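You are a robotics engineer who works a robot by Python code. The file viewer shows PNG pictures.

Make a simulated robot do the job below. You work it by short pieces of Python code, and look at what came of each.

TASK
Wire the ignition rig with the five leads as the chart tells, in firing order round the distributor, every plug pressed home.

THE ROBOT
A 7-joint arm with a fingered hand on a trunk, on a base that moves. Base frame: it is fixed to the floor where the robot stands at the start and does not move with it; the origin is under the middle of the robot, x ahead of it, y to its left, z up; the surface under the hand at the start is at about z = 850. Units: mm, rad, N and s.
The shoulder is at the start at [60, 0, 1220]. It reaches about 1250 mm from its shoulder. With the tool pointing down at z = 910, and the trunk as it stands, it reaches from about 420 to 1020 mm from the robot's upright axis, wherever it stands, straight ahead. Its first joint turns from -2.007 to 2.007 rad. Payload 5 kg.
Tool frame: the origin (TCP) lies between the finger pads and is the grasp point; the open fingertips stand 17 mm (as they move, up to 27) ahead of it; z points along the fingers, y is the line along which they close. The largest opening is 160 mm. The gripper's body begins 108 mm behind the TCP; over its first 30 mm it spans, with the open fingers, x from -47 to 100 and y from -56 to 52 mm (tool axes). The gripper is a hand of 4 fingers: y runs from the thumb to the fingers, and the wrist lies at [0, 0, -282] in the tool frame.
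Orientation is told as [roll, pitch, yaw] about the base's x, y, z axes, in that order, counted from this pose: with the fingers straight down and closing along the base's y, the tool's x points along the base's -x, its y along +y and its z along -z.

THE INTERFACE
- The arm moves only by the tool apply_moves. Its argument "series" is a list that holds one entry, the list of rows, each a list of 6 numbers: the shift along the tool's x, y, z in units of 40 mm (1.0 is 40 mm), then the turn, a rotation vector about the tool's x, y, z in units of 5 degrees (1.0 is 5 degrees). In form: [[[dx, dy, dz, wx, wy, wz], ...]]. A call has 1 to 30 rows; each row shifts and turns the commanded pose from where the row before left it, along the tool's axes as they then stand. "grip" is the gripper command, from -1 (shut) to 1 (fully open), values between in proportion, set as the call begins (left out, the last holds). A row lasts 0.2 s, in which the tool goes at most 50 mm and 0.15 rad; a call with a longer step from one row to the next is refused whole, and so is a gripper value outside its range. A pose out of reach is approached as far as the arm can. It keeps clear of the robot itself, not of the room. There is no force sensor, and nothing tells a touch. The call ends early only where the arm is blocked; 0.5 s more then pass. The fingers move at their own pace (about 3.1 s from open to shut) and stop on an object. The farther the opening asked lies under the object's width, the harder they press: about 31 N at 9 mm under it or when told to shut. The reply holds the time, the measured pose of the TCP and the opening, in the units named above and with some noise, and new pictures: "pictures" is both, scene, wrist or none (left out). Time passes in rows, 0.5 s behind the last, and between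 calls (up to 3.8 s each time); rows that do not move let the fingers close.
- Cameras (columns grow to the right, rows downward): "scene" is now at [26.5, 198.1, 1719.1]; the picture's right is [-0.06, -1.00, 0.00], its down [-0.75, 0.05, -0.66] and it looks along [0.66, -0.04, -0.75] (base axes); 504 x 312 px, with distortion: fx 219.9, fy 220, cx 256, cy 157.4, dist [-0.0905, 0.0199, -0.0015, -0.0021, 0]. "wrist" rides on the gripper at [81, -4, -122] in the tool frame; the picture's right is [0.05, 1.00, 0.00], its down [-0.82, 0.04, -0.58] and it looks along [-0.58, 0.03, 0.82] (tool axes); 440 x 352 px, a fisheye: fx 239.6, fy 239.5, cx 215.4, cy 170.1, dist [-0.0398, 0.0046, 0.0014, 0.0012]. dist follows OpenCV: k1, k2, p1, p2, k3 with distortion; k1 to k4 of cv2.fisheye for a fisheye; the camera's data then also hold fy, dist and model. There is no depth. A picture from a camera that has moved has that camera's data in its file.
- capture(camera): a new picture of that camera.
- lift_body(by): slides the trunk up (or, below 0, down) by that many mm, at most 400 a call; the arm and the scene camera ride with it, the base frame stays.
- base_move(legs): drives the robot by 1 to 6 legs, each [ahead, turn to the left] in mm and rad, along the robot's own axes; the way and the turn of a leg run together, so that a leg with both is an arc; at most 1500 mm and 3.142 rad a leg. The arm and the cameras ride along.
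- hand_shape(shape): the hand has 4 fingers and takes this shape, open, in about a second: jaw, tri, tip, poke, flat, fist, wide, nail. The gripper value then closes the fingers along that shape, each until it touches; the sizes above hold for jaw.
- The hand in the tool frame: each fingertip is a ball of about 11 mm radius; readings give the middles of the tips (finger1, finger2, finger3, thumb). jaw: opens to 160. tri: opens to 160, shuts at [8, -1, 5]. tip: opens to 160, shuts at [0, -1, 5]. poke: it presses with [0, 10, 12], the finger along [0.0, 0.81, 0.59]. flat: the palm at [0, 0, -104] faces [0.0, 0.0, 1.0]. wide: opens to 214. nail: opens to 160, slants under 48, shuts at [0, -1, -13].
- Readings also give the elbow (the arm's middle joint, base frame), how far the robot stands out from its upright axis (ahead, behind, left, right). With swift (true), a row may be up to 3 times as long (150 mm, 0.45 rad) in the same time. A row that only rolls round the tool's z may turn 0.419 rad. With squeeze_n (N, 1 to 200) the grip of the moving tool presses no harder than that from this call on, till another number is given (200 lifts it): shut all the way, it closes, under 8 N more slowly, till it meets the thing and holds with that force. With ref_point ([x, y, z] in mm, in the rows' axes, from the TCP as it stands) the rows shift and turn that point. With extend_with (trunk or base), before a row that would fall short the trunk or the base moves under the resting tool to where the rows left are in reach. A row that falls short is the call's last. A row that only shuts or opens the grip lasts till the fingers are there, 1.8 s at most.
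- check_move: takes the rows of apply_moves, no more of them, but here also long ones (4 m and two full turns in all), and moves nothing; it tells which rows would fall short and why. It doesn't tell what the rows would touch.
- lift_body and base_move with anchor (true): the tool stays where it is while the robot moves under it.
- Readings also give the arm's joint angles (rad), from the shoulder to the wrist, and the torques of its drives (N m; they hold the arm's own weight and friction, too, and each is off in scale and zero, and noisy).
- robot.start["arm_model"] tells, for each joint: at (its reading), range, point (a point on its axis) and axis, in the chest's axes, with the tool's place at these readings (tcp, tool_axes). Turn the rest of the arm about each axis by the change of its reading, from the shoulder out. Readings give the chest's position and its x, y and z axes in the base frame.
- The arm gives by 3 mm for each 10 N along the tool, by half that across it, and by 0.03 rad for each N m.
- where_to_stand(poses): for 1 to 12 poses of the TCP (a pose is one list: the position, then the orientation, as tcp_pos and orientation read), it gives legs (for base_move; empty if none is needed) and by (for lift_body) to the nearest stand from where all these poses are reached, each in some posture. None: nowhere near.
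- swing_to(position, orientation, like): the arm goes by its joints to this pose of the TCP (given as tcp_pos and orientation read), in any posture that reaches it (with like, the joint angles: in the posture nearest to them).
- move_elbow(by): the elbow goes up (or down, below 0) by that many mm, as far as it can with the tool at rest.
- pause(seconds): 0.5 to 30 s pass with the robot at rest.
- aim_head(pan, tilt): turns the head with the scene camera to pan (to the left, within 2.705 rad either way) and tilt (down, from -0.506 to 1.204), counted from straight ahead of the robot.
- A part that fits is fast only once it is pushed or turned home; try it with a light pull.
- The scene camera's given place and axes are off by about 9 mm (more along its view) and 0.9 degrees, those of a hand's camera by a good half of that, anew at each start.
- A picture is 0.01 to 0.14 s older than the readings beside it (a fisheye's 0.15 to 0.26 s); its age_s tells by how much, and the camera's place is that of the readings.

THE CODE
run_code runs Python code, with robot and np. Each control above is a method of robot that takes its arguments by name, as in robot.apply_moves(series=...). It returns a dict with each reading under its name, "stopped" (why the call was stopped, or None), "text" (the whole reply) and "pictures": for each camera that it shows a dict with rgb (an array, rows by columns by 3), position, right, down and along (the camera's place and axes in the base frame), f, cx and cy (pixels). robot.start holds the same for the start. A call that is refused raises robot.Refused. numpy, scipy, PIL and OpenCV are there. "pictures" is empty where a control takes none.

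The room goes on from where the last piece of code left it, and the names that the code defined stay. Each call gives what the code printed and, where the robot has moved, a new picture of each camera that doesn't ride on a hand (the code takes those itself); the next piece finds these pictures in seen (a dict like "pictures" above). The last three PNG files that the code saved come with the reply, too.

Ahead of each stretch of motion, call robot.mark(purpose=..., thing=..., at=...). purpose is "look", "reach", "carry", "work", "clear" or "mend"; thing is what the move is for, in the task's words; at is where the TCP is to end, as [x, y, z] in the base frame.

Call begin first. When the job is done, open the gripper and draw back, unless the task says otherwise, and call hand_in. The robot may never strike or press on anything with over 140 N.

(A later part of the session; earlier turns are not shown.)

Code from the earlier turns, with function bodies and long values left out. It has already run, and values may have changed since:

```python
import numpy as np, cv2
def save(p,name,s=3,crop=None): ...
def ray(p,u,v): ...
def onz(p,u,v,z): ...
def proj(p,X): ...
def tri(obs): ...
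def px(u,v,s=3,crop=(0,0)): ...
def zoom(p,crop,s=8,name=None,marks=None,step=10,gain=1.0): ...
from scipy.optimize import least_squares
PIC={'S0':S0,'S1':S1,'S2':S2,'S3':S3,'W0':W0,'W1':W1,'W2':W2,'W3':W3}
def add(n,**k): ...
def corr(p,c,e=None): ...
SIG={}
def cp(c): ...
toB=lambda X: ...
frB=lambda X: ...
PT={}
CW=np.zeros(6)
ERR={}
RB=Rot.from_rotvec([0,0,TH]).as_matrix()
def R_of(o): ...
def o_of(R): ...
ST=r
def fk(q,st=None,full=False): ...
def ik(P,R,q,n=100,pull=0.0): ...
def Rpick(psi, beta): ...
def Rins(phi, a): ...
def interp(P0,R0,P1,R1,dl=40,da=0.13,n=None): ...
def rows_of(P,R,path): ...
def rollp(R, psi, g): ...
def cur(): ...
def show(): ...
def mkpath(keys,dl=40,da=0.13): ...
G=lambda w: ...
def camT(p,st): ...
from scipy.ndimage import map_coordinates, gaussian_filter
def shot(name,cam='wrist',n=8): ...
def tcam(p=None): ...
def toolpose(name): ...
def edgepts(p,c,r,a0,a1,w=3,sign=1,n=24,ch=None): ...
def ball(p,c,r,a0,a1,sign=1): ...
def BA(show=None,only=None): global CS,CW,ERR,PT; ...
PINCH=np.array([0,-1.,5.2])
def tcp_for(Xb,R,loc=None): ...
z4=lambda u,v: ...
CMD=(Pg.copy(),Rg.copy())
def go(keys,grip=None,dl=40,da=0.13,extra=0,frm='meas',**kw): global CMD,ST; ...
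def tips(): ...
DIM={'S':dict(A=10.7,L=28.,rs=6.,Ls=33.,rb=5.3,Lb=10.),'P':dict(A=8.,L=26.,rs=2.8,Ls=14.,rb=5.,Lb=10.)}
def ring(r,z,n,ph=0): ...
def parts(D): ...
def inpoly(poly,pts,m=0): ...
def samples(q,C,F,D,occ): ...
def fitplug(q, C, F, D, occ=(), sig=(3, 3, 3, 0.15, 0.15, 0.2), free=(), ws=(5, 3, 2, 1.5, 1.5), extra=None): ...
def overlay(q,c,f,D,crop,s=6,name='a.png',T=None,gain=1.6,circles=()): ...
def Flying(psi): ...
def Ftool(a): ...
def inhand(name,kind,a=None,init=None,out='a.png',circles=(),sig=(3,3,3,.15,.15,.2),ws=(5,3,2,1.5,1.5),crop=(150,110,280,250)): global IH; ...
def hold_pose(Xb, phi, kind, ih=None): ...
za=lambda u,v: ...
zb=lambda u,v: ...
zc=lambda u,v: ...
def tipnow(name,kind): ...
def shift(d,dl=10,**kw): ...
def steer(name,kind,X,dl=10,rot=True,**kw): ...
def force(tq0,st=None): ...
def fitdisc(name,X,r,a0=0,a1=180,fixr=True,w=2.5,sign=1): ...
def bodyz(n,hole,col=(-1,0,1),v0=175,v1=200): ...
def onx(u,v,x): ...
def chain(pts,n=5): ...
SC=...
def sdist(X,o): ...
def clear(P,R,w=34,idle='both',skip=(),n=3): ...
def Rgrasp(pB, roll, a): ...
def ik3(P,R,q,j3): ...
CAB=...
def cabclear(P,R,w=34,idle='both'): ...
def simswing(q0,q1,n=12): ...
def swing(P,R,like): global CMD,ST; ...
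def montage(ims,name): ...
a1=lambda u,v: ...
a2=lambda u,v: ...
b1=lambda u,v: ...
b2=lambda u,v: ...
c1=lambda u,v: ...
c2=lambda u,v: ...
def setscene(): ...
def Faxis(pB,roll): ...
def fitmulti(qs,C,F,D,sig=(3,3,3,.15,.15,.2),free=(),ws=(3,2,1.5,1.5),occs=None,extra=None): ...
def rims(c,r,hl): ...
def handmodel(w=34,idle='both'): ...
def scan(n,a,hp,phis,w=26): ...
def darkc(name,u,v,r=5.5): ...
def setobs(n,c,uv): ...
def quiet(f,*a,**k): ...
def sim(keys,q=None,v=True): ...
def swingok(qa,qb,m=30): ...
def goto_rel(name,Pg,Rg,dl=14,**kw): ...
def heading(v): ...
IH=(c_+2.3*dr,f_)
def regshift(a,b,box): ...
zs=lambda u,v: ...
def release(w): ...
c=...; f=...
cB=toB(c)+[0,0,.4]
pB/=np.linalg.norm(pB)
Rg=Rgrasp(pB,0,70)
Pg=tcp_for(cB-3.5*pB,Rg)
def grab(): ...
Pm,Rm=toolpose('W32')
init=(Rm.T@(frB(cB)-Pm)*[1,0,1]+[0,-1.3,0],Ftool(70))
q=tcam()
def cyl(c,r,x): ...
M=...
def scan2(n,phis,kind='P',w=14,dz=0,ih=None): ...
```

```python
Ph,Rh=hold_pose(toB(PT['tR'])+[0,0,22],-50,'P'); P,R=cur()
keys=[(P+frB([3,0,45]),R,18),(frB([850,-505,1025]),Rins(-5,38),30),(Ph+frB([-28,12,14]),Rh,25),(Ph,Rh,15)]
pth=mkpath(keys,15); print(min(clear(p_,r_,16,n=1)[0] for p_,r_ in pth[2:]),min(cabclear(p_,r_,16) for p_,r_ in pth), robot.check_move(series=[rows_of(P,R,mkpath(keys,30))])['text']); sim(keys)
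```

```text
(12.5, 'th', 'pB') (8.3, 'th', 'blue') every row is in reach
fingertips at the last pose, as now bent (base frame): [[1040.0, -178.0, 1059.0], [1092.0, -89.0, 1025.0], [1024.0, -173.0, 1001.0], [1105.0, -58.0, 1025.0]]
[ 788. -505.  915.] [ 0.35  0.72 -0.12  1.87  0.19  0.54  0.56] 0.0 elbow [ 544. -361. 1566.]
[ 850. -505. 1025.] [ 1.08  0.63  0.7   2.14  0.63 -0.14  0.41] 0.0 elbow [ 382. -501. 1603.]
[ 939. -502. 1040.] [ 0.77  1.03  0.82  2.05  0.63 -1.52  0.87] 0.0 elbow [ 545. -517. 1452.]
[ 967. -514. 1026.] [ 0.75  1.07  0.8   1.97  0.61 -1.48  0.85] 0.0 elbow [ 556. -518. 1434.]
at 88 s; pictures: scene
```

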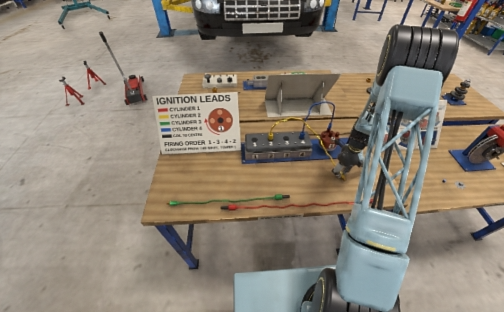

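```python
def jpath(qa,qb,Pa,Ra,Pb,Rb,n,lift=0):
    # orientations from a joint interpolation, positions on a line with a bulge upward
    out=[]
    for t in np.arange(1,n+1)/n:
        out.append((Pa+(Pb-Pa)*t+np.array([0,0,lift*np.sin(np.pi*t)]),fk(qa+(qb-qa)*t)[1] if t<1 else Rb,50))
    return out
k1=keys[0]; k3=keys[2]; qa=sim([k1]); qb,e=ik3(k3[0],k3[1],[.4,.8,.2,2,.8,-1.2,1.3],0.15); print(qb,e)
for t in np.linspace(0,1,6): print(toB(fk(qa+(qb-qa)*t)[0]).round())
mid=[(*fk(qa+(qb-qa)*t),50) for t in np.arange(1,24)/24]
kk=[k1]+mid+[k3,keys[3]]; pth=mkpath(kk,15); print(len(mkpath(kk,30,.145)),min(clear(p_,r_,16,n=1)[0] for p_,r_ in pth[2:]),min(cabclear(p_,r_,16) for p_,r_ in pth))
print(robot.check_move(series=[rows_of(P,R,mkpath(kk,30,.145)[:30])])['text'])
```

```text
[ 788. -505.  915.] [ 0.35  0.72 -0.12  1.87  0.19  0.54  0.56] 0.0 elbow [ 544. -361. 1566.]
[ 0.23  0.8   0.15  2.05  0.82 -1.18  1.26] 1.0393994243293623e-07
[ 788. -505.  915.]
[ 867. -491.  907.]
[ 925. -487.  921.]
[ 957. -492.  951.]
[ 961. -499.  991.]
[ 939. -502. 1040.]
30 (-34.2, 'thtip', 'dist') (8.3, 'th', 'blue')
every row is in reach
fingertips at the last pose, as now bent (base frame): [[1040.0, -178.0, 1059.0], [1092.0, -89.0, 1025.0], [1024.0, -173.0, 1001.0], [1105.0, -59.0, 1025.0]]
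at 88 s; pictures: scene
```

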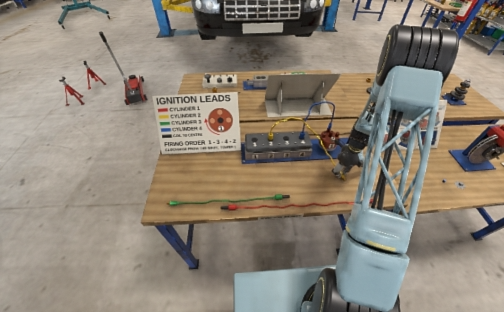

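```python
from scipy.interpolate import CubicSpline
def wpath(qa,qb,pts,n):
    # TCP along a spline through pts, joints 3,5,6,7 interpolated
    pts=np.array(pts); s=np.r_[0,np.cumsum(np.linalg.norm(np.diff(pts,axis=0),axis=1))]; sp=CubicSpline(s/s[-1],pts,bc_type='natural'); q=qa.copy(); out=[]
    for t in np.arange(1,n+1)/n:
        q[[2,4,5,6]]=(qa+(qb-qa)*t)[[2,4,5,6]]
        for _ in range(12):
            p_,Rr,pp,axs=fk(q,full=True); J=np.cross(axs,p_-pp).T[:,[0,1,3]]; q[[0,1,3]]+=np.linalg.solve(J,sp(t)-p_)
        out.append((sp(t),fk(q)[1],50))
    return out
mid=wpath(qa,qb,[k1[0],frB([815,-505,985]),frB([870,-505,1035]),k3[0]],22)
kk=[k1]+mid+[keys[3]]; pth=mkpath(kk,15); rows=rows_of(P,R,mkpath(kk,30,.145)); print(len(rows),min(clear(p_,r_,16,n=1)[0] for p_,r_ in pth[2:]),min(cabclear(p_,r_,16) for p_,r_ in pth))
ck=robot.check_move(series=[rows[:30]])['text']; print(ck)
if ck.startswith('every'):
    robot.mark(purpose='carry',thing='yellow lead, distributor end to right-hand tower',at=[float(v) for v in Ph])
    go(kk,dl=30,da=.145)
    p=shot('W33'); inhand('W33','P',init=IH,out='a.png',sig=(.4,1.5,.4,.05,.05,.2),circles=[(PT['tR'],8.5),(PT['tc'],8.5)]); save(p,'w.png',3)
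    s=shot('S33','scene'); zoom(s,(240,70,390,180),7,'s.png',gain=1.2)
```

```text
28 (12.5, 'th', 'pB') (8.3, 'th', 'blue')
every row is in reach
fingertips at the last pose, as now bent (base frame): [[1040.0, -178.0, 1059.0], [1092.0, -89.0, 1025.0], [1024.0, -173.0, 1001.0], [1105.0, -59.0, 1025.0]]
t 93.9 stop None tcpB [ 969.06 -515.1  1025.9 ] grip 12.8 q [0.201, 0.846, 0.096, 1.965, 0.834, -1.127, 1.258] tips [[30.1, 93.8, 3.9], [0.1, 15.8, 5.4], [-29.7, 94.6, 4.6], [-0.6, -17.3, 3.3]] tq [0.28, -36.0, 0.6, -9.22, -0.84, -1.64, -0.17]
   off aim [ 1.81 -0.79  0.37] [-0.41  0.01 -0.07]
in hand: centre [-6.07  1.19  7.24] a 73.9 side -1.7 pinch in plug [ 0.14  2.39 -6.33] tip [-33.68   0.32  15.22] res 0.22 | tipB [ 972.18 -520.4   989.45] axisB [ 0.03 -0.01 -1.  ]
at 94 s; pictures: scene, a.png, w.png, s.png
```

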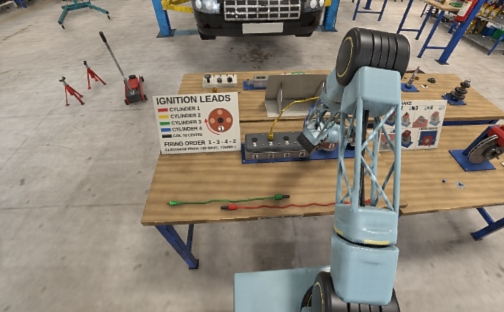

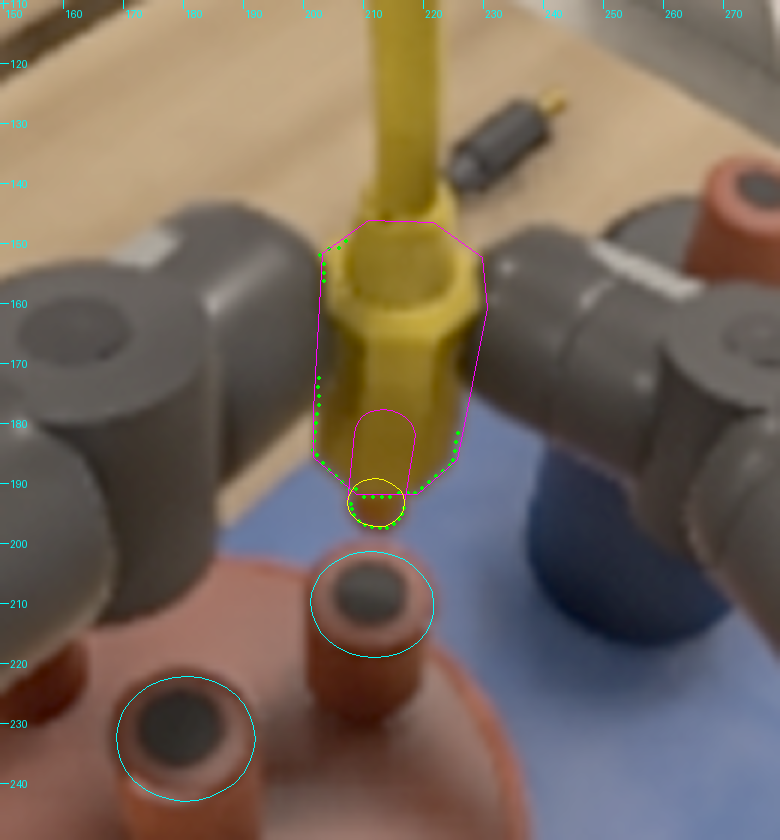

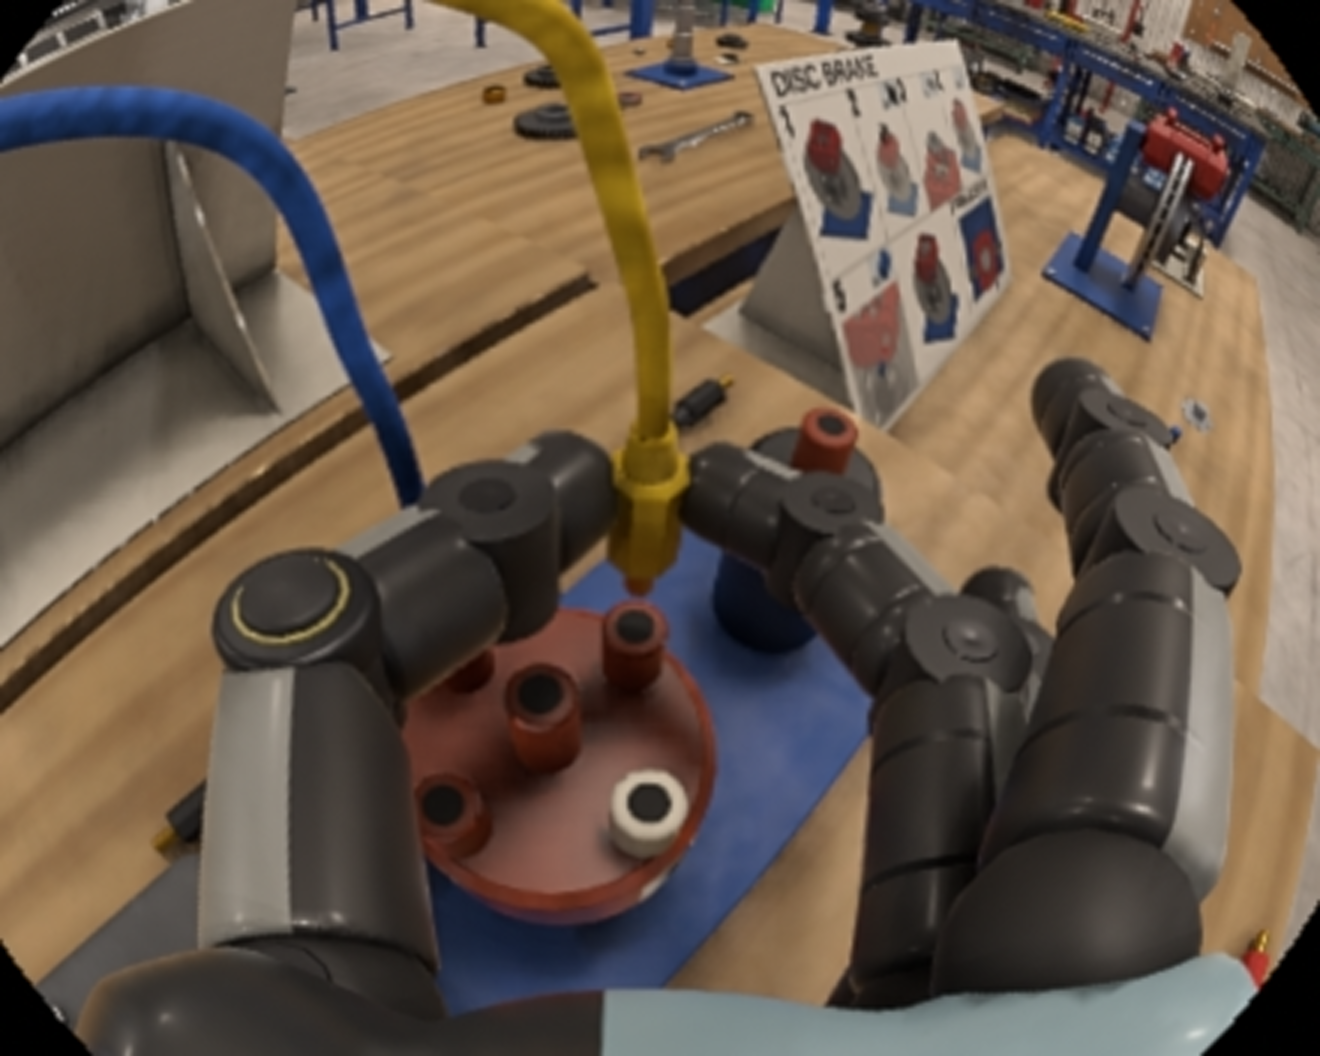

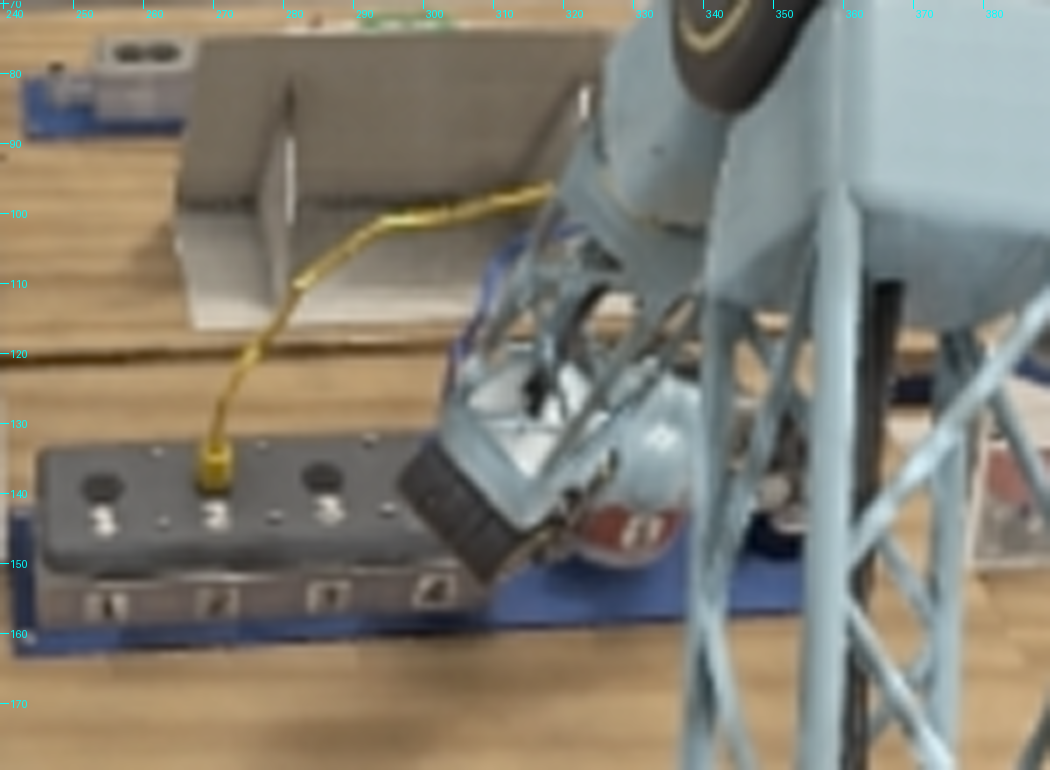

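```python
def mouth(name,n,r=5.0):
    # centre of the dark, colourless mouth of a tower
    q=cp(name); u=proj(q,PT[n])[0]; rp=r*240/np.linalg.norm(PT[n]-q['position'])
    im=q['rgb'].astype(float); g=im[:,:,0]/(im[:,:,1]+im[:,:,2]+20)*2 if n!='t1' else im.mean(2)
    g=gaussian_filter(g,0.5); Y,X=np.mgrid[-2*rp:2*rp:.25,-2*rp:2*rp:.25]; v=map_coordinates(g,[u[1]+Y,u[0]+X],order=1); rr=np.hypot(X,Y)
    lo=np.median(v[rr<.4*rp]); hi=np.median(v[(rr>1.25*rp)&(rr<1.5*rp)]); m=(v<lo+.45*(hi-lo)).astype(np.uint8)
    m=cv2.morphologyEx(m,cv2.MORPH_OPEN,cv2.getStructuringElement(cv2.MORPH_ELLIPSE,(13,13))); _,lab=cv2.connectedComponents(m); k=lab[lab.shape[0]//2,lab.shape[1]//2]; m=lab==k
    c=u+[X[m].mean(),Y[m].mean()]; print(n,'seen-pred',c-u,'r',round(np.sqrt(m.sum()/np.pi)/4/rp*r,1)); return c
def register(name,obs):
    s=SIG[name]; X=np.array([PT[n] for n in obs]); U=np.array(list(obs.values()))
    f=lambda e:np.r_[((proj(corr(PIC[name],CW,e),X)-U)/0.35).ravel(),e/np.array([1.2]*3+[.0015]*3)]
    r_=least_squares(f,np.zeros(6),loss='soft_l1'); ERR[name]=r_.x; print('reg',toB(r_.x[:3]),'res',(r_.fun[:-6]*.35).round(1))
register('W33',{n:mouth('W33',n) for n in ['tR','tc','t1']})
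print(px(369,592,6,(150,110)),proj(cp('W33'),PT['tR']),toB(tipnow('W33','P')[0]),toB(PT['tR']))
c_,f_=IH; IH=(c_-0.8*(c_-tcam()['position'])/np.linalg.norm(c_-tcam()['position']),f_)
steer('W33','P',PT['tR']+[0,0,3],rot=False)
TQ0=ST['joint torques']; p=shot('W34'); register('W34',{n:mouth('W34',n) for n in ['t1']}); print(toB(tipnow('W34','P')[0]))
zoom(p,(150,150,250,240),9,'b.png',gain=1.8,marks=proj(cp('W34'),PT['tR']+ring(8.5,0,16)))
```

```text
tR seen-pred [-0.53 -1.58] r 4.0
tc seen-pred [-1.08 -1.69] r 4.7
t1 seen-pred [-0.61 -1.83] r 5.1
reg [-1.14  0.46 -0.59] res [-0.1 -0.   0.3 -0.1 -0.1  0.2]
(211.08333333333334, 208.25) [[211.04 208.61]] [ 971.   -519.93  988.83] [ 970.13 -519.02  967.86]
t 95.2 stop None tcpB [ 966.89 -514.34 1008.  ] grip 12.8 q [0.199, 0.88, 0.094, 1.958, 0.822, -1.145, 1.279] tips [[30.1, 93.8, 3.9], [0.1, 15.8, 5.4], [-29.7, 94.6, 4.6], [-0.6, -17.3, 3.3]] tq [0.32, -35.91, -0.17, -9.27, -0.8, -1.55, -0.14]
   off aim [ 0.2  -0.52  1.06] [-0.3   0.01 -0.1 ]
t1 seen-pred [1.19 0.05] r 5.2
reg [ 0.58  0.47 -0.03] res [-0. -0.]
[ 969.96 -518.67  971.72]
at 95 s; pictures: scene, b.png
```

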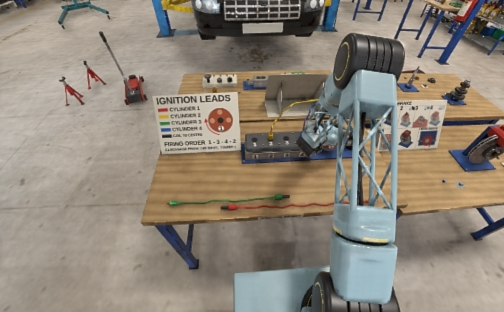

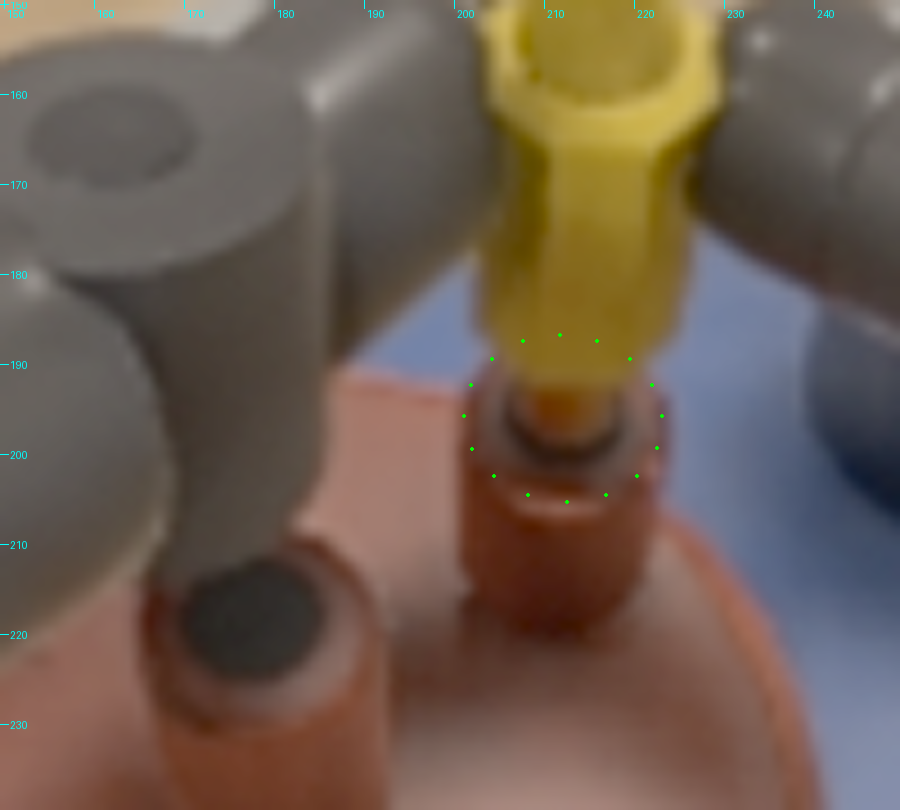

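```python
def press(hole,kind,steps,Fmax=19,tag='T'):
    for i,dz in enumerate(steps):
        quiet(shift,[0,0,-dz],dl=5); shot(tag+str(i),n=5); F=force(TQ0)
        print(i,'cmd',round(CMD[0][2],1),'depth',round(PT[hole][2]-tipnow(tag+str(i),kind)[0][2],1),'F',F,ST['stopped'])
        if F[2]>Fmax or ST['stopped']: break
    return i+1
robot.mark(purpose='work',thing='press yellow plug into right-hand tower',at=[float(v) for v in cur()[0]-[0,0,19]])
n_=press('tR','P',[20,7,3,3])
montage([zoom(PIC['T%d'%j],(165,140,235,230),6,gain=1.8) for j in range(n_)],'m.png')
```

```text
0 cmd 986.9 depth 11.4 F [ 1.08 -1.63  9.39] None
1 cmd 979.9 depth 13.5 F [ 3.26 -2.53 18.32] None
2 cmd 976.9 depth 14.5 F [ 2.88 -2.46 25.5 ] None
at 98 s; pictures: scene, m.png
```

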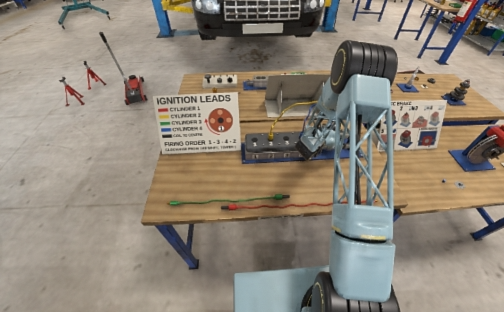

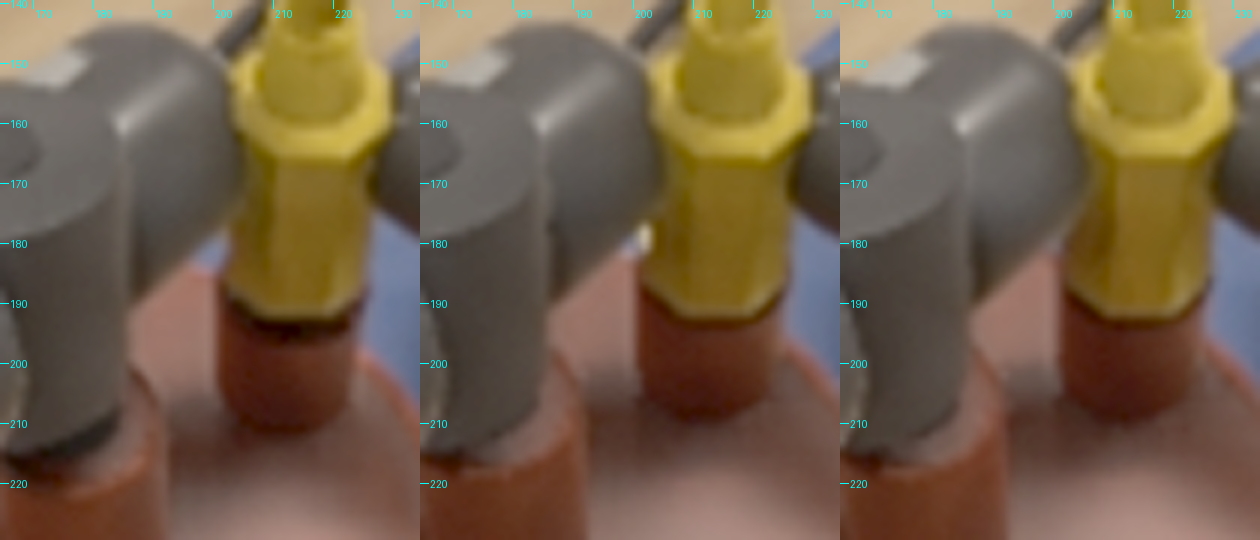

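```python
def edge_v(name,u,v0,v1,col,sgn):
    g=PIC[name]['rgb'][v0:v1,u-2:u+3].astype(float).mean(1)@np.array(col); d=sgn*np.gradient(g); k=np.argmax(d[1:-1])+1; return v0+k+(d[k+1]-d[k-1])/(2*(2*d[k]-d[k-1]-d[k+1]))
def seat(name,hole,u,col,vb,vt):
    q=cp(name); v1=edge_v(name,u,vb-4,vb+5,col,-1); v2=edge_v(name,u,vt-4,vt+5,(1,0,0),1)
    def hz(v,r_):
        o,d=ray(q,u,v); h=d[:2]/np.linalg.norm(d[:2]); t=((PT[hole][:2]-o[:2])@h-r_)/np.linalg.norm(d[:2]); return (o+t*d)[2]
    print(name,round(v1,2),round(v2,2),'body bottom above tower foot',round(hz(v1,8.4)-hz(v2,9.3),1))
seat('W20','tB',210,(-1,0,1),190,205)
for n,vt in [('T0',212),('T1',209),('T2',209)]: seat(n,'tR',212,(0,1,0),193,vt)
```

```text
W20 189.26 206.24 body bottom above tower foot 22.3
T0 192.25 213.79 body bottom above tower foot 28.4
T1 192.19 211.09 body bottom above tower foot 24.0
T2 192.2 211.21 body bottom above tower foot 24.1
at 98 s; pictures: none, as the robot has not moved
```

```python
def foot(name,hole,u,vt):
    q=cp(name); v2=edge_v(name,u,vt-4,vt+5,(1,0,0),1); o,d=ray(q,u,v2); h=d[:2]/np.linalg.norm(d[:2]); t=((PT[hole][:2]-o[:2])@h-9.3)/np.linalg.norm(d[:2]); print(name,round(v2,1),'foot below top',round(PT[hole][2]-(o+t*d)[2],1))
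register('W19',{n:mouth('W19',n) for n in ['tc','tL']})
foot('W18','tB',208,229); foot('W19','tB',209,214); foot('W33','tR',209,229); foot('W34','tR',211,220)
register('W20',{n:mouth('W20',n) for n in ['tc','tL','t1']}); foot('W20','tB',210,205)
register('T2',{n:mouth('T2',n) for n in ['t1']}); foot('T2','tR',211,209); print('depth',PT['tR'][2]-tipnow('T2','P')[0][2],toB(tipnow('T2','P')[0]))
montage([zoom(PIC['W20'],(192,178,228,214),18,gain=2,step=5),zoom(PIC['T2'],(194,180,230,216),18,gain=2,step=5)],'m.png')
```

```text
tc seen-pred [0.3  0.38] r 4.7
tL seen-pred [0.03 0.57] r 4.7
reg [ 0.42 -0.12 -0.26] res [-0.1  0.1  0.1 -0.1]
W18 229.9 foot below top 24.1
W19 215.4 foot below top 23.0
W33 232.6 foot below top 28.0
W34 222.1 foot below top 26.4
tc seen-pred [-0.32 -1.75] r 4.7
tL seen-pred [-0.19 -1.59] r 4.8
t1 seen-pred [ 1.05 -1.29] r 5.2
reg [-0.46  0.18 -1.32] res [ 0.5 -0.   0.   0.1 -0.6 -0. ]
W20 206.2 foot below top 23.1
t1 seen-pred [0.63 0.29] r 5.2
reg [0.37 0.11 0.03] res [-0. -0.]
T2 211.3 foot below top 24.6
depth 14.498381791642487 [ 970.82 -519.07  953.36]
at 98 s; pictures: m.png
```

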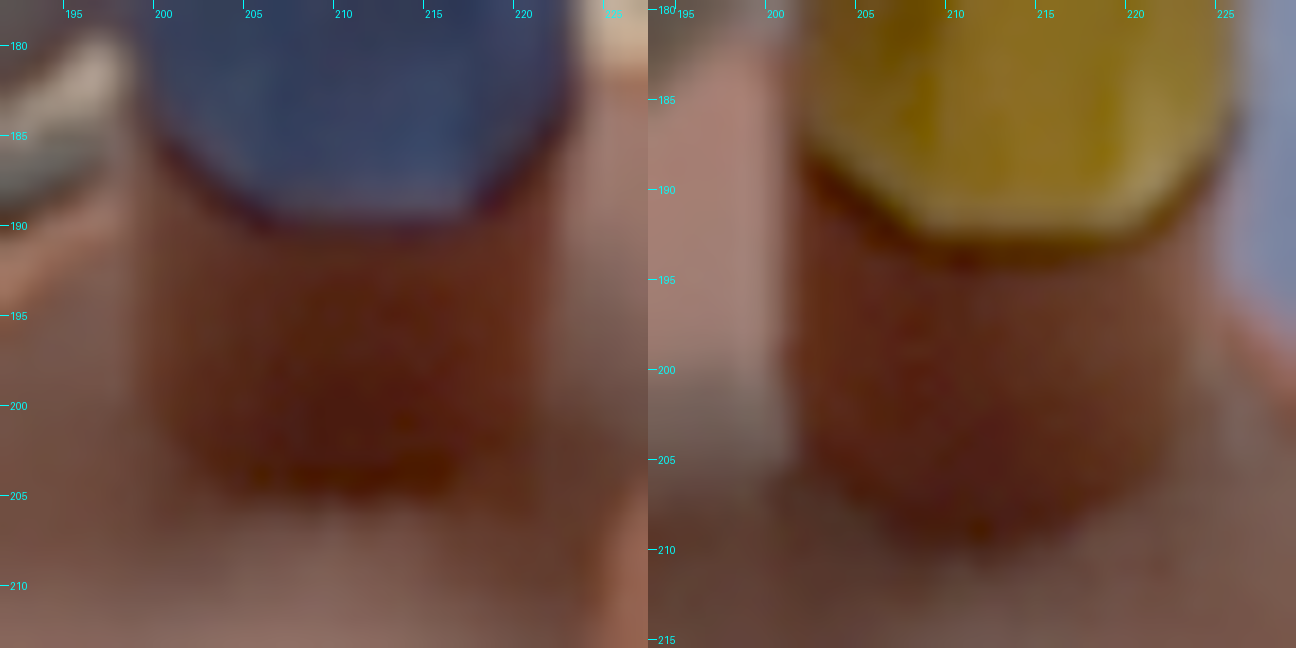

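```python
robot.mark(purpose='work',thing='light pull on yellow plug in right-hand tower',at=[float(v) for v in cur()[0]])
shift([0,0,14.5],dl=7.5); p=shot('W35'); print(force(TQ0),regshift('T2','W35',(198,196,228,214)),regshift('T2','W35',(205,160,226,194))); seat('W35','tR',212,(0,1,0),193,209)
SC['pR']=('cyl',(*toB(PT['tR'])[:2],9.1,1005))
CAB['yellow']=np.array(chain([(971,-173,985,4),(972,-190,1050,4),(975,-260,1120,4),(975,-360,1145,4),(972,-460,1135,4),(970,-510,1085,4),(970,-519,1005,4)],7))
c,f,DD,T,e=fitmulti([cp(n) for n in ['W8','W18','W20','W33']],frB([1080,-709,859]),Flying(-92),DIM['P'],sig=(1,4,4,.15,.01,.1),ws=(3,2,1.5,1.5)); print(toB(c),heading(f[:,2]),e); KR=(c,f)
overlay(cp('W33'),c,f,DD,(215,115,255,150),14,'a.png',T[3])
for a,b in [((884,431),(1048,362)),((757,68),(1033,128))]:
    print('poster',tri([(cp('W33'),*px(*a)),(cp('W18'),*px(*b))])[0]@RB)
print(toB(onz(cp('W33'),*px(884,431),850)),toB(onz(cp('W33'),*px(706,328),850)),toB(onz(cp('W33'),*px(745,318),850)))
```

```text
t 98.4 stop None tcpB [ 967.75 -513.63  991.2 ] grip 13.1 q [0.197, 0.911, 0.093, 1.946, 0.815, -1.157, 1.293] tips [[30.1, 93.8, 3.9], [0.1, 15.8, 5.4], [-29.7, 94.6, 4.6], [0.0, -15.4, 3.4]] tq [-0.38, -38.25, 0.02, -9.73, -0.78, -2.51, -0.25]
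   off aim [ 1.07  0.19 -0.24] [-0.35 -0.05 -0.06]
[ 2.2  -1.55 -3.99] (np.float64(-0.2), np.float64(0.0)) (np.float64(-0.2), np.float64(0.6))
W35 192.62 210.79 body bottom above tower foot 23.5
[1080.13 -711.18  856.92] -87.33913074134217 0.23619549711212634
poster [ 904.4  -392.95 1173.2 ]
poster [1135.74 -809.99 1033.81]
[ 987.01 -782.63  850.  ] [1129.35 -783.05  850.  ] [1117.64 -814.02  850.  ]
at 98 s; pictures: scene, a.png
```

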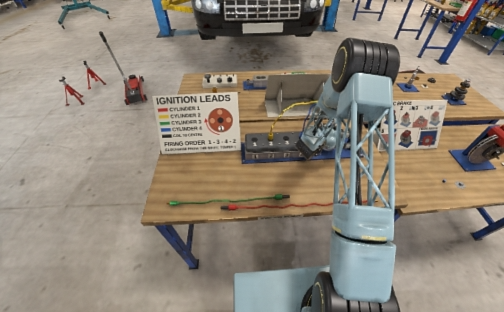

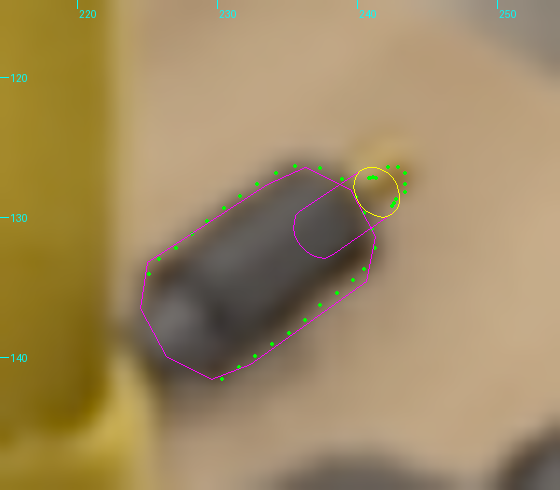

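```python
for i,(z0,z1) in enumerate([(850,890),(890,930),(930,970),(970,1010),(1010,1060)]): SC['poster%d'%i]=('box',(987+(z0-850)*0.7,1160,-1250,-783,z0,z1))
psi=-90; Rg=Rpick(psi,20); Pg=tcp_for([1080,-707,863.5],Rg); print(clear(Pg,Rg,30,'open'),clear(Pg,Rg,30))
P,R=cur(); fw=R[:,2]*[1,1,0]; fw/=np.linalg.norm(fw); rt=R[:,1]
k0=(P+[0,0,13]-4*fw+2*rt,R,7); k1=(P-75*fw+frB([-35,0,35]),R,22)
print([min(clear(p_,r_,23,n=1,skip=('pR','tRT'))[0],cabclear(p_,r_,23)) for p_,r_ in mkpath([k0,k1])])
qa=sim([k0,k1]); Pv=frB([905,-690,1050]); qb,e=ik3(Pv,Rg,[.6,.8,0,1.6,.3,.9,-.3],0.0); print(qb,e)
mid=wpath(qa,qb,[k1[0],frB([835,-530,1075]),frB([850,-630,1070]),Pv],24)
kk=[k0,k1]+mid; pth=mkpath(kk,30,.145); print(len(pth),min(clear(p_,r_,23,n=1)[0] for p_,r_ in pth[6:]),min(cabclear(p_,r_,23) for p_,r_ in pth[6:]))
print(robot.check_move(series=[rows_of(P,R,mkpath([k0,k1],100)+[m[:2] for m in mid])])['text'])
ST0=ST; ST=dict(ST); ST['chest position']=list(np.array(ST['chest position'])+frB([75,0,0]))
q_,e=ik3(Pg,Rg,qb,0.0); pts=fk(q_,full=True)[2]; print(q_,e,toB(pts[3]),toB(pts[5])); ST=ST0
print(clear(Pv+frB([75,0,0]),Rg,30))
```

```text
[(1.1, 'thtip', 'table'), (2.2, 'f2tip', 'table'), (5.3, 'f2', 'table')] [(-7.1, 'f1', 'table'), (1.1, 'thtip', 'table'), (2.2, 'f2tip', 'table')]
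[(0.7, 'th', 'pB'), (2.6, 'th', 'pB'), (13.8, 'thtip', 'yellow'), (21.4, 'thtip', 'tcT'), (34.5, 'thtip', 'tcT'), (45.0, 'thtip', 't1T'), (57.4, 'thtip', 't1T')]
[ 964. -512. 1004.] [ 0.2   0.88  0.09  1.96  0.82 -1.15  1.29] 0.0 elbow [ 612. -308. 1503.]
[ 885. -456. 1026.] [ 0.15  0.79  0.13  2.18  0.87 -1.27  1.36] 0.0 elbow [ 586. -281. 1543.]
[ 0.48  0.79  0.    1.39 -0.42  0.84 -0.22] 1.9564408592281805e-05
31 (57.4, 'thtip', 't1T') (66.3, 'th', 'blue')
Traceback (most recent call last):
  File "code73", line 10, in <module>
    print(robot.check_move(series=[rows_of(P,R,mkpath([k0,k1],100)+[m[:2] for m in mid])])['text'])
          ~~~~~~~~~~~~~~~~^^^^^^^^^^^^^^^^^^^^^^^^^^^^^^^^^^^^^^^^^^^^^^^^^^^^^^^^^^^^^^^^
Refused: the rows must be a list of 1 to 30 entries
at 98 s; pictures: none, as the robot has not moved
```

```python
mid=wpath(qa,qb,[k1[0],frB([835,-530,1075]),frB([850,-630,1070]),Pv],22)
ck=robot.check_move(series=[rows_of(P,R,[k0[:2],k1[:2]]+[m[:2] for m in mid])])['text']; print(ck)
ST0=ST; ST=dict(ST); ST['chest position']=list(np.array(ST['chest position'])+frB([75,0,0]))
q_,e=ik3(Pg,Rg,qb,0.0); pts=fk(q_,full=True)[2]; print(q_,e,toB(pts[3]),toB(pts[5])); ST=ST0
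print(clear(Pv+frB([75,0,0]),Rg,30))
assert ck.startswith('every')
robot.mark(purpose='clear',thing='yellow plug in right-hand tower',at=[float(v) for v in k1[0]])
go([],grip=G(23),extra=1,frm='cmd'); go([k0,k1])
p=shot('W36'); save(p,'w.png',2)
robot.mark(purpose='reach',thing='black lead, coil end',at=[float(v) for v in Pg])
go(mid,da=.148,grip=G(32))
s=shot('S37','scene'); zoom(s,(240,70,390,180),7,'s.png',gain=1.2)
```

```text
every row is in reach
fingertips at the last pose, as now bent (base frame): [[1183.0, -195.0, 1037.0], [1124.0, -254.0, 1045.0], [1207.0, -247.0, 1056.0], [1094.0, -266.0, 1048.0]]
[ 0.44  1.2   0.    0.97 -0.42  0.86 -0.18] 9.972000651396104e-08 [ 716.2  -435.86 1359.14] [1081.01 -608.91 1133.11]
[(56.1, 'f3', 'poster4'), (67.7, 'f3', 'poster3'), (82.0, 'thtip', 'coilT')]
t 99.9 stop None tcpB [ 967.02 -515.5   992.3 ] grip 22.3 q [0.199, 0.909, 0.093, 1.948, 0.815, -1.157, 1.293] tips [[30.1, 113.9, -5.7], [-0.5, 21.3, 6.5], [-30.1, 116.0, -8.0], [0.1, -22.9, 4.4]] tq [-0.41, -36.29, 0.04, -8.49, -0.79, -1.72, -0.16]
   off aim [ 0.34 -1.67  0.86] [-0.52  0.   -0.01]
t 101.8 stop None tcpB [ 884.68 -454.3  1026.6 ] grip 23.5 q [0.145, 0.784, 0.133, 2.189, 0.871, -1.265, 1.361] tips [[29.7, 123.8, -14.8], [-0.5, 21.3, 6.5], [-30.3, 124.3, -15.2], [-0.4, -24.3, 3.7]] tq [-0.23, -31.61, 0.85, -7.46, -0.44, -1.76, -0.16]
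   off aim [-0.33  1.48  0.4 ] [ 0.22  0.   -0.04]
t 106.9 stop None tcpB [ 903.58 -692.23 1049.9 ] grip 32.4 q [0.578, 0.794, 0.161, 1.389, -0.557, 0.876, -0.138] tips [[29.7, 123.8, -14.8], [0.0, 26.9, 6.3], [-30.3, 124.3, -15.2], [0.4, -28.6, 3.9]] tq [-1.4, -38.68, 1.98, -16.03, -0.58, -0.02, -0.23]
   off aim [-1.42 -2.23 -0.1 ] [-0.19  0.23 -0.04]
at 107 s; pictures: scene, w.png, s.png
```

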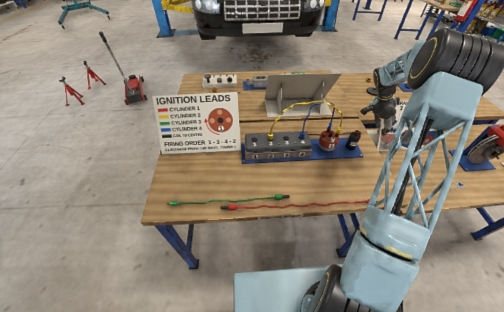

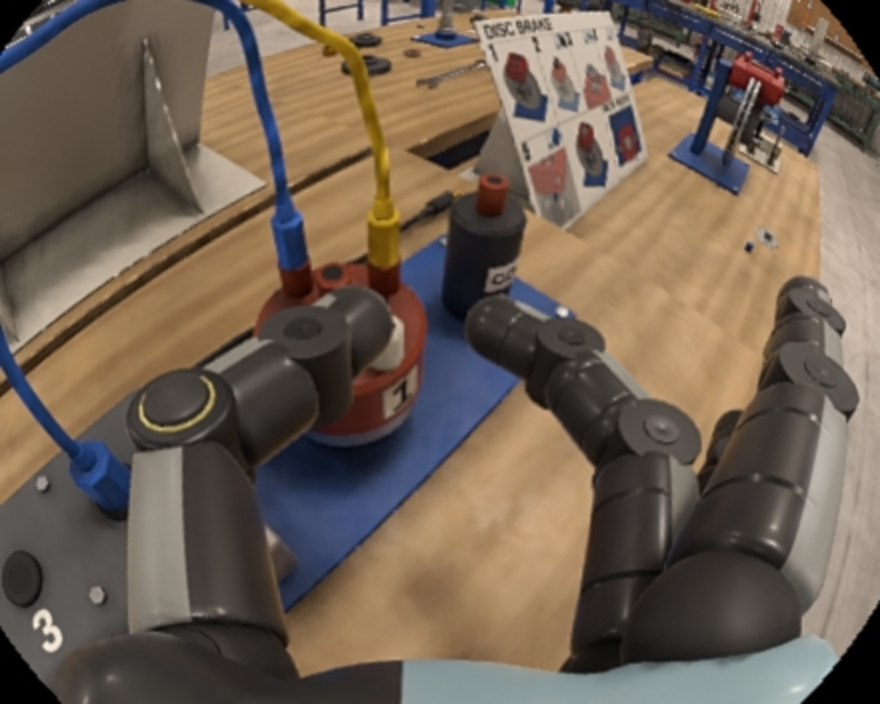

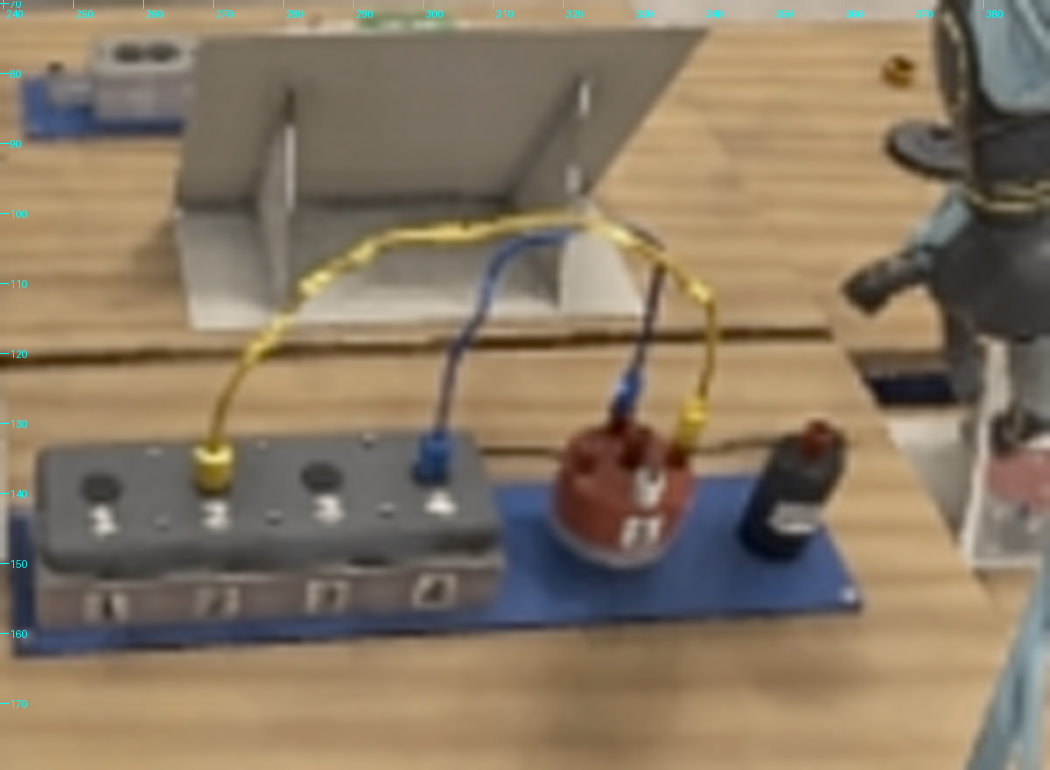

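```python
zoom(PIC['W36'],(125,90,215,155),11,'m.png',gain=1.8)
W37=shot('W37')
ST=robot.base_move(legs=[[75,0]]); print(ST['stopped'],ST['robot x, y, heading'],toB(ST['chest position'])); show(); CMD=cur()
p=shot('W38'); save(p,'w.png',2)
P,R=cur(); keys=[(frB([1050,-685,1000]),Rg,30),(Pg-55*Rg[:,2],Rg,25)]
print(min(clear(p_,r_,32,'open',n=1)[0] for p_,r_ in mkpath(keys)),min(cabclear(p_,r_,32) for p_,r_ in mkpath(keys)))
ck=robot.check_move(series=[rows_of(P,R,mkpath(keys+[(Pg,Rg)]))])['text']; print(ck)
```

```text
None [296.3, -116.9, 0.427] [ 222.48 -229.78 1220.7 ]
t 108.2 stop None tcpB [ 981.49 -690.67 1049.  ] grip 32.4 q [0.576, 0.792, 0.157, 1.393, -0.559, 0.874, -0.133] tips [[29.7, 123.8, -14.8], [0.0, 26.9, 6.3], [-30.3, 124.3, -15.2], [0.4, -28.6, 3.9]] tq [0.31, -39.27, 0.72, -16.6, -0.8, 0.27, -0.06]
(22.5, 'th', 'coil') (49.7, 'cam', 'yellow')
every row is in reach
fingertips at the last pose, as now bent (base frame): [[1373.0, -118.0, 872.0], [1299.0, -191.0, 863.0], [1396.0, -170.0, 893.0], [1248.0, -213.0, 865.0]]
at 108 s; pictures: scene, m.png, w.png
```

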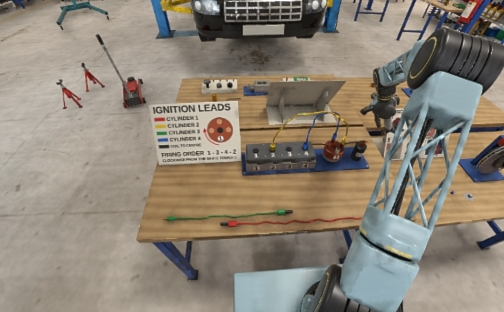

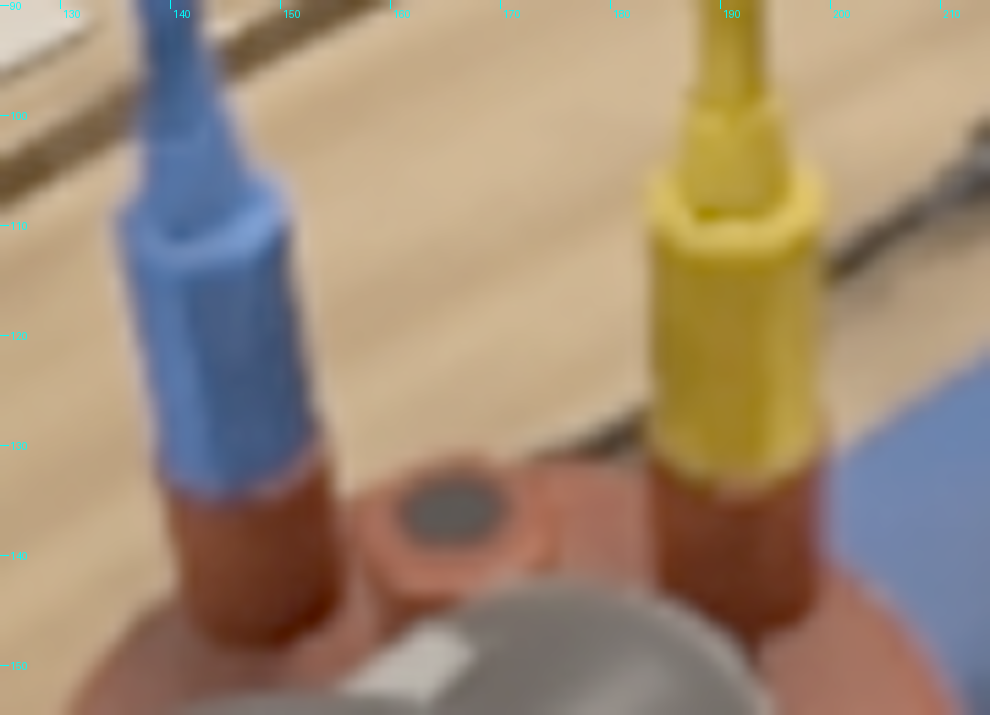

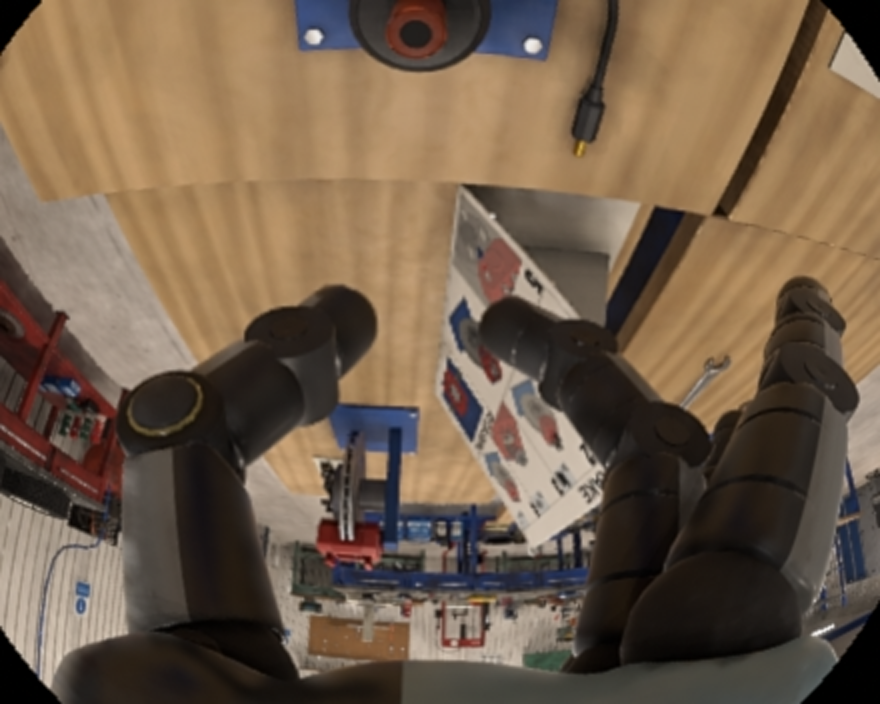

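```python
add('coil',W38=mouth('W38','coil')); add('scrFR',W38=px(314,37,2)); add('kRtip',W38=px(579,155,2))
go(keys); p=shot('W39')
c,f,DD,T,e=fitmulti([cp('W38'),cp('W39')],frB([1080,-709,859]),Flying(-90),DIM['P'],sig=(.3,4,4,.15,.005,.1),ws=(4,2,1.5,1.5)); print(toB(c),heading(f[:,2]),e)
c,f,DD,T,e=fitmulti([cp('W39')],c*[1,1,0]+[0,0,859],f,DIM['P'],sig=(.1,4,4,.15,.005,.1),free=('A','L','rs','Ls'),ws=(2,1.5,1.5)); print(toB(c),heading(f[:,2]),DD,e)
overlay(cp('W39'),c,f,DD,(160,85,270,185),8,'a.png',T[0]); save(p,'w.png',2)
```

```text
coil seen-pred [ 3.27 -1.81] r 4.5
t 110.0 stop None tcpB [1080.39 -687.05  922.3 ] grip 32.4 q [0.482, 1.114, 0.126, 1.044, -0.552, 0.909, -0.11] tips [[29.7, 123.8, -14.8], [0.0, 26.9, 6.3], [-30.3, 124.3, -15.2], [0.4, -28.6, 3.9]] tq [0.48, -45.15, 0.78, -15.44, -0.76, 0.06, -0.15]
   off aim [-0.61 -0.64  2.23] [-0.19  0.   -0.04]
[1080.64 -708.79  859.2 ] -89.68655185677486 0.3533887676695106
[1080.87 -710.07  858.99] -89.82480148344825 {'A': 7.978405139832684, 'L': 27.509738919470752, 'rs': 3.839945746933563, 'Ls': 15.072068759847213, 'rb': 5.0, 'Lb': 10.0} 0.07003121362108684
at 110 s; pictures: scene, a.png, w.png
```

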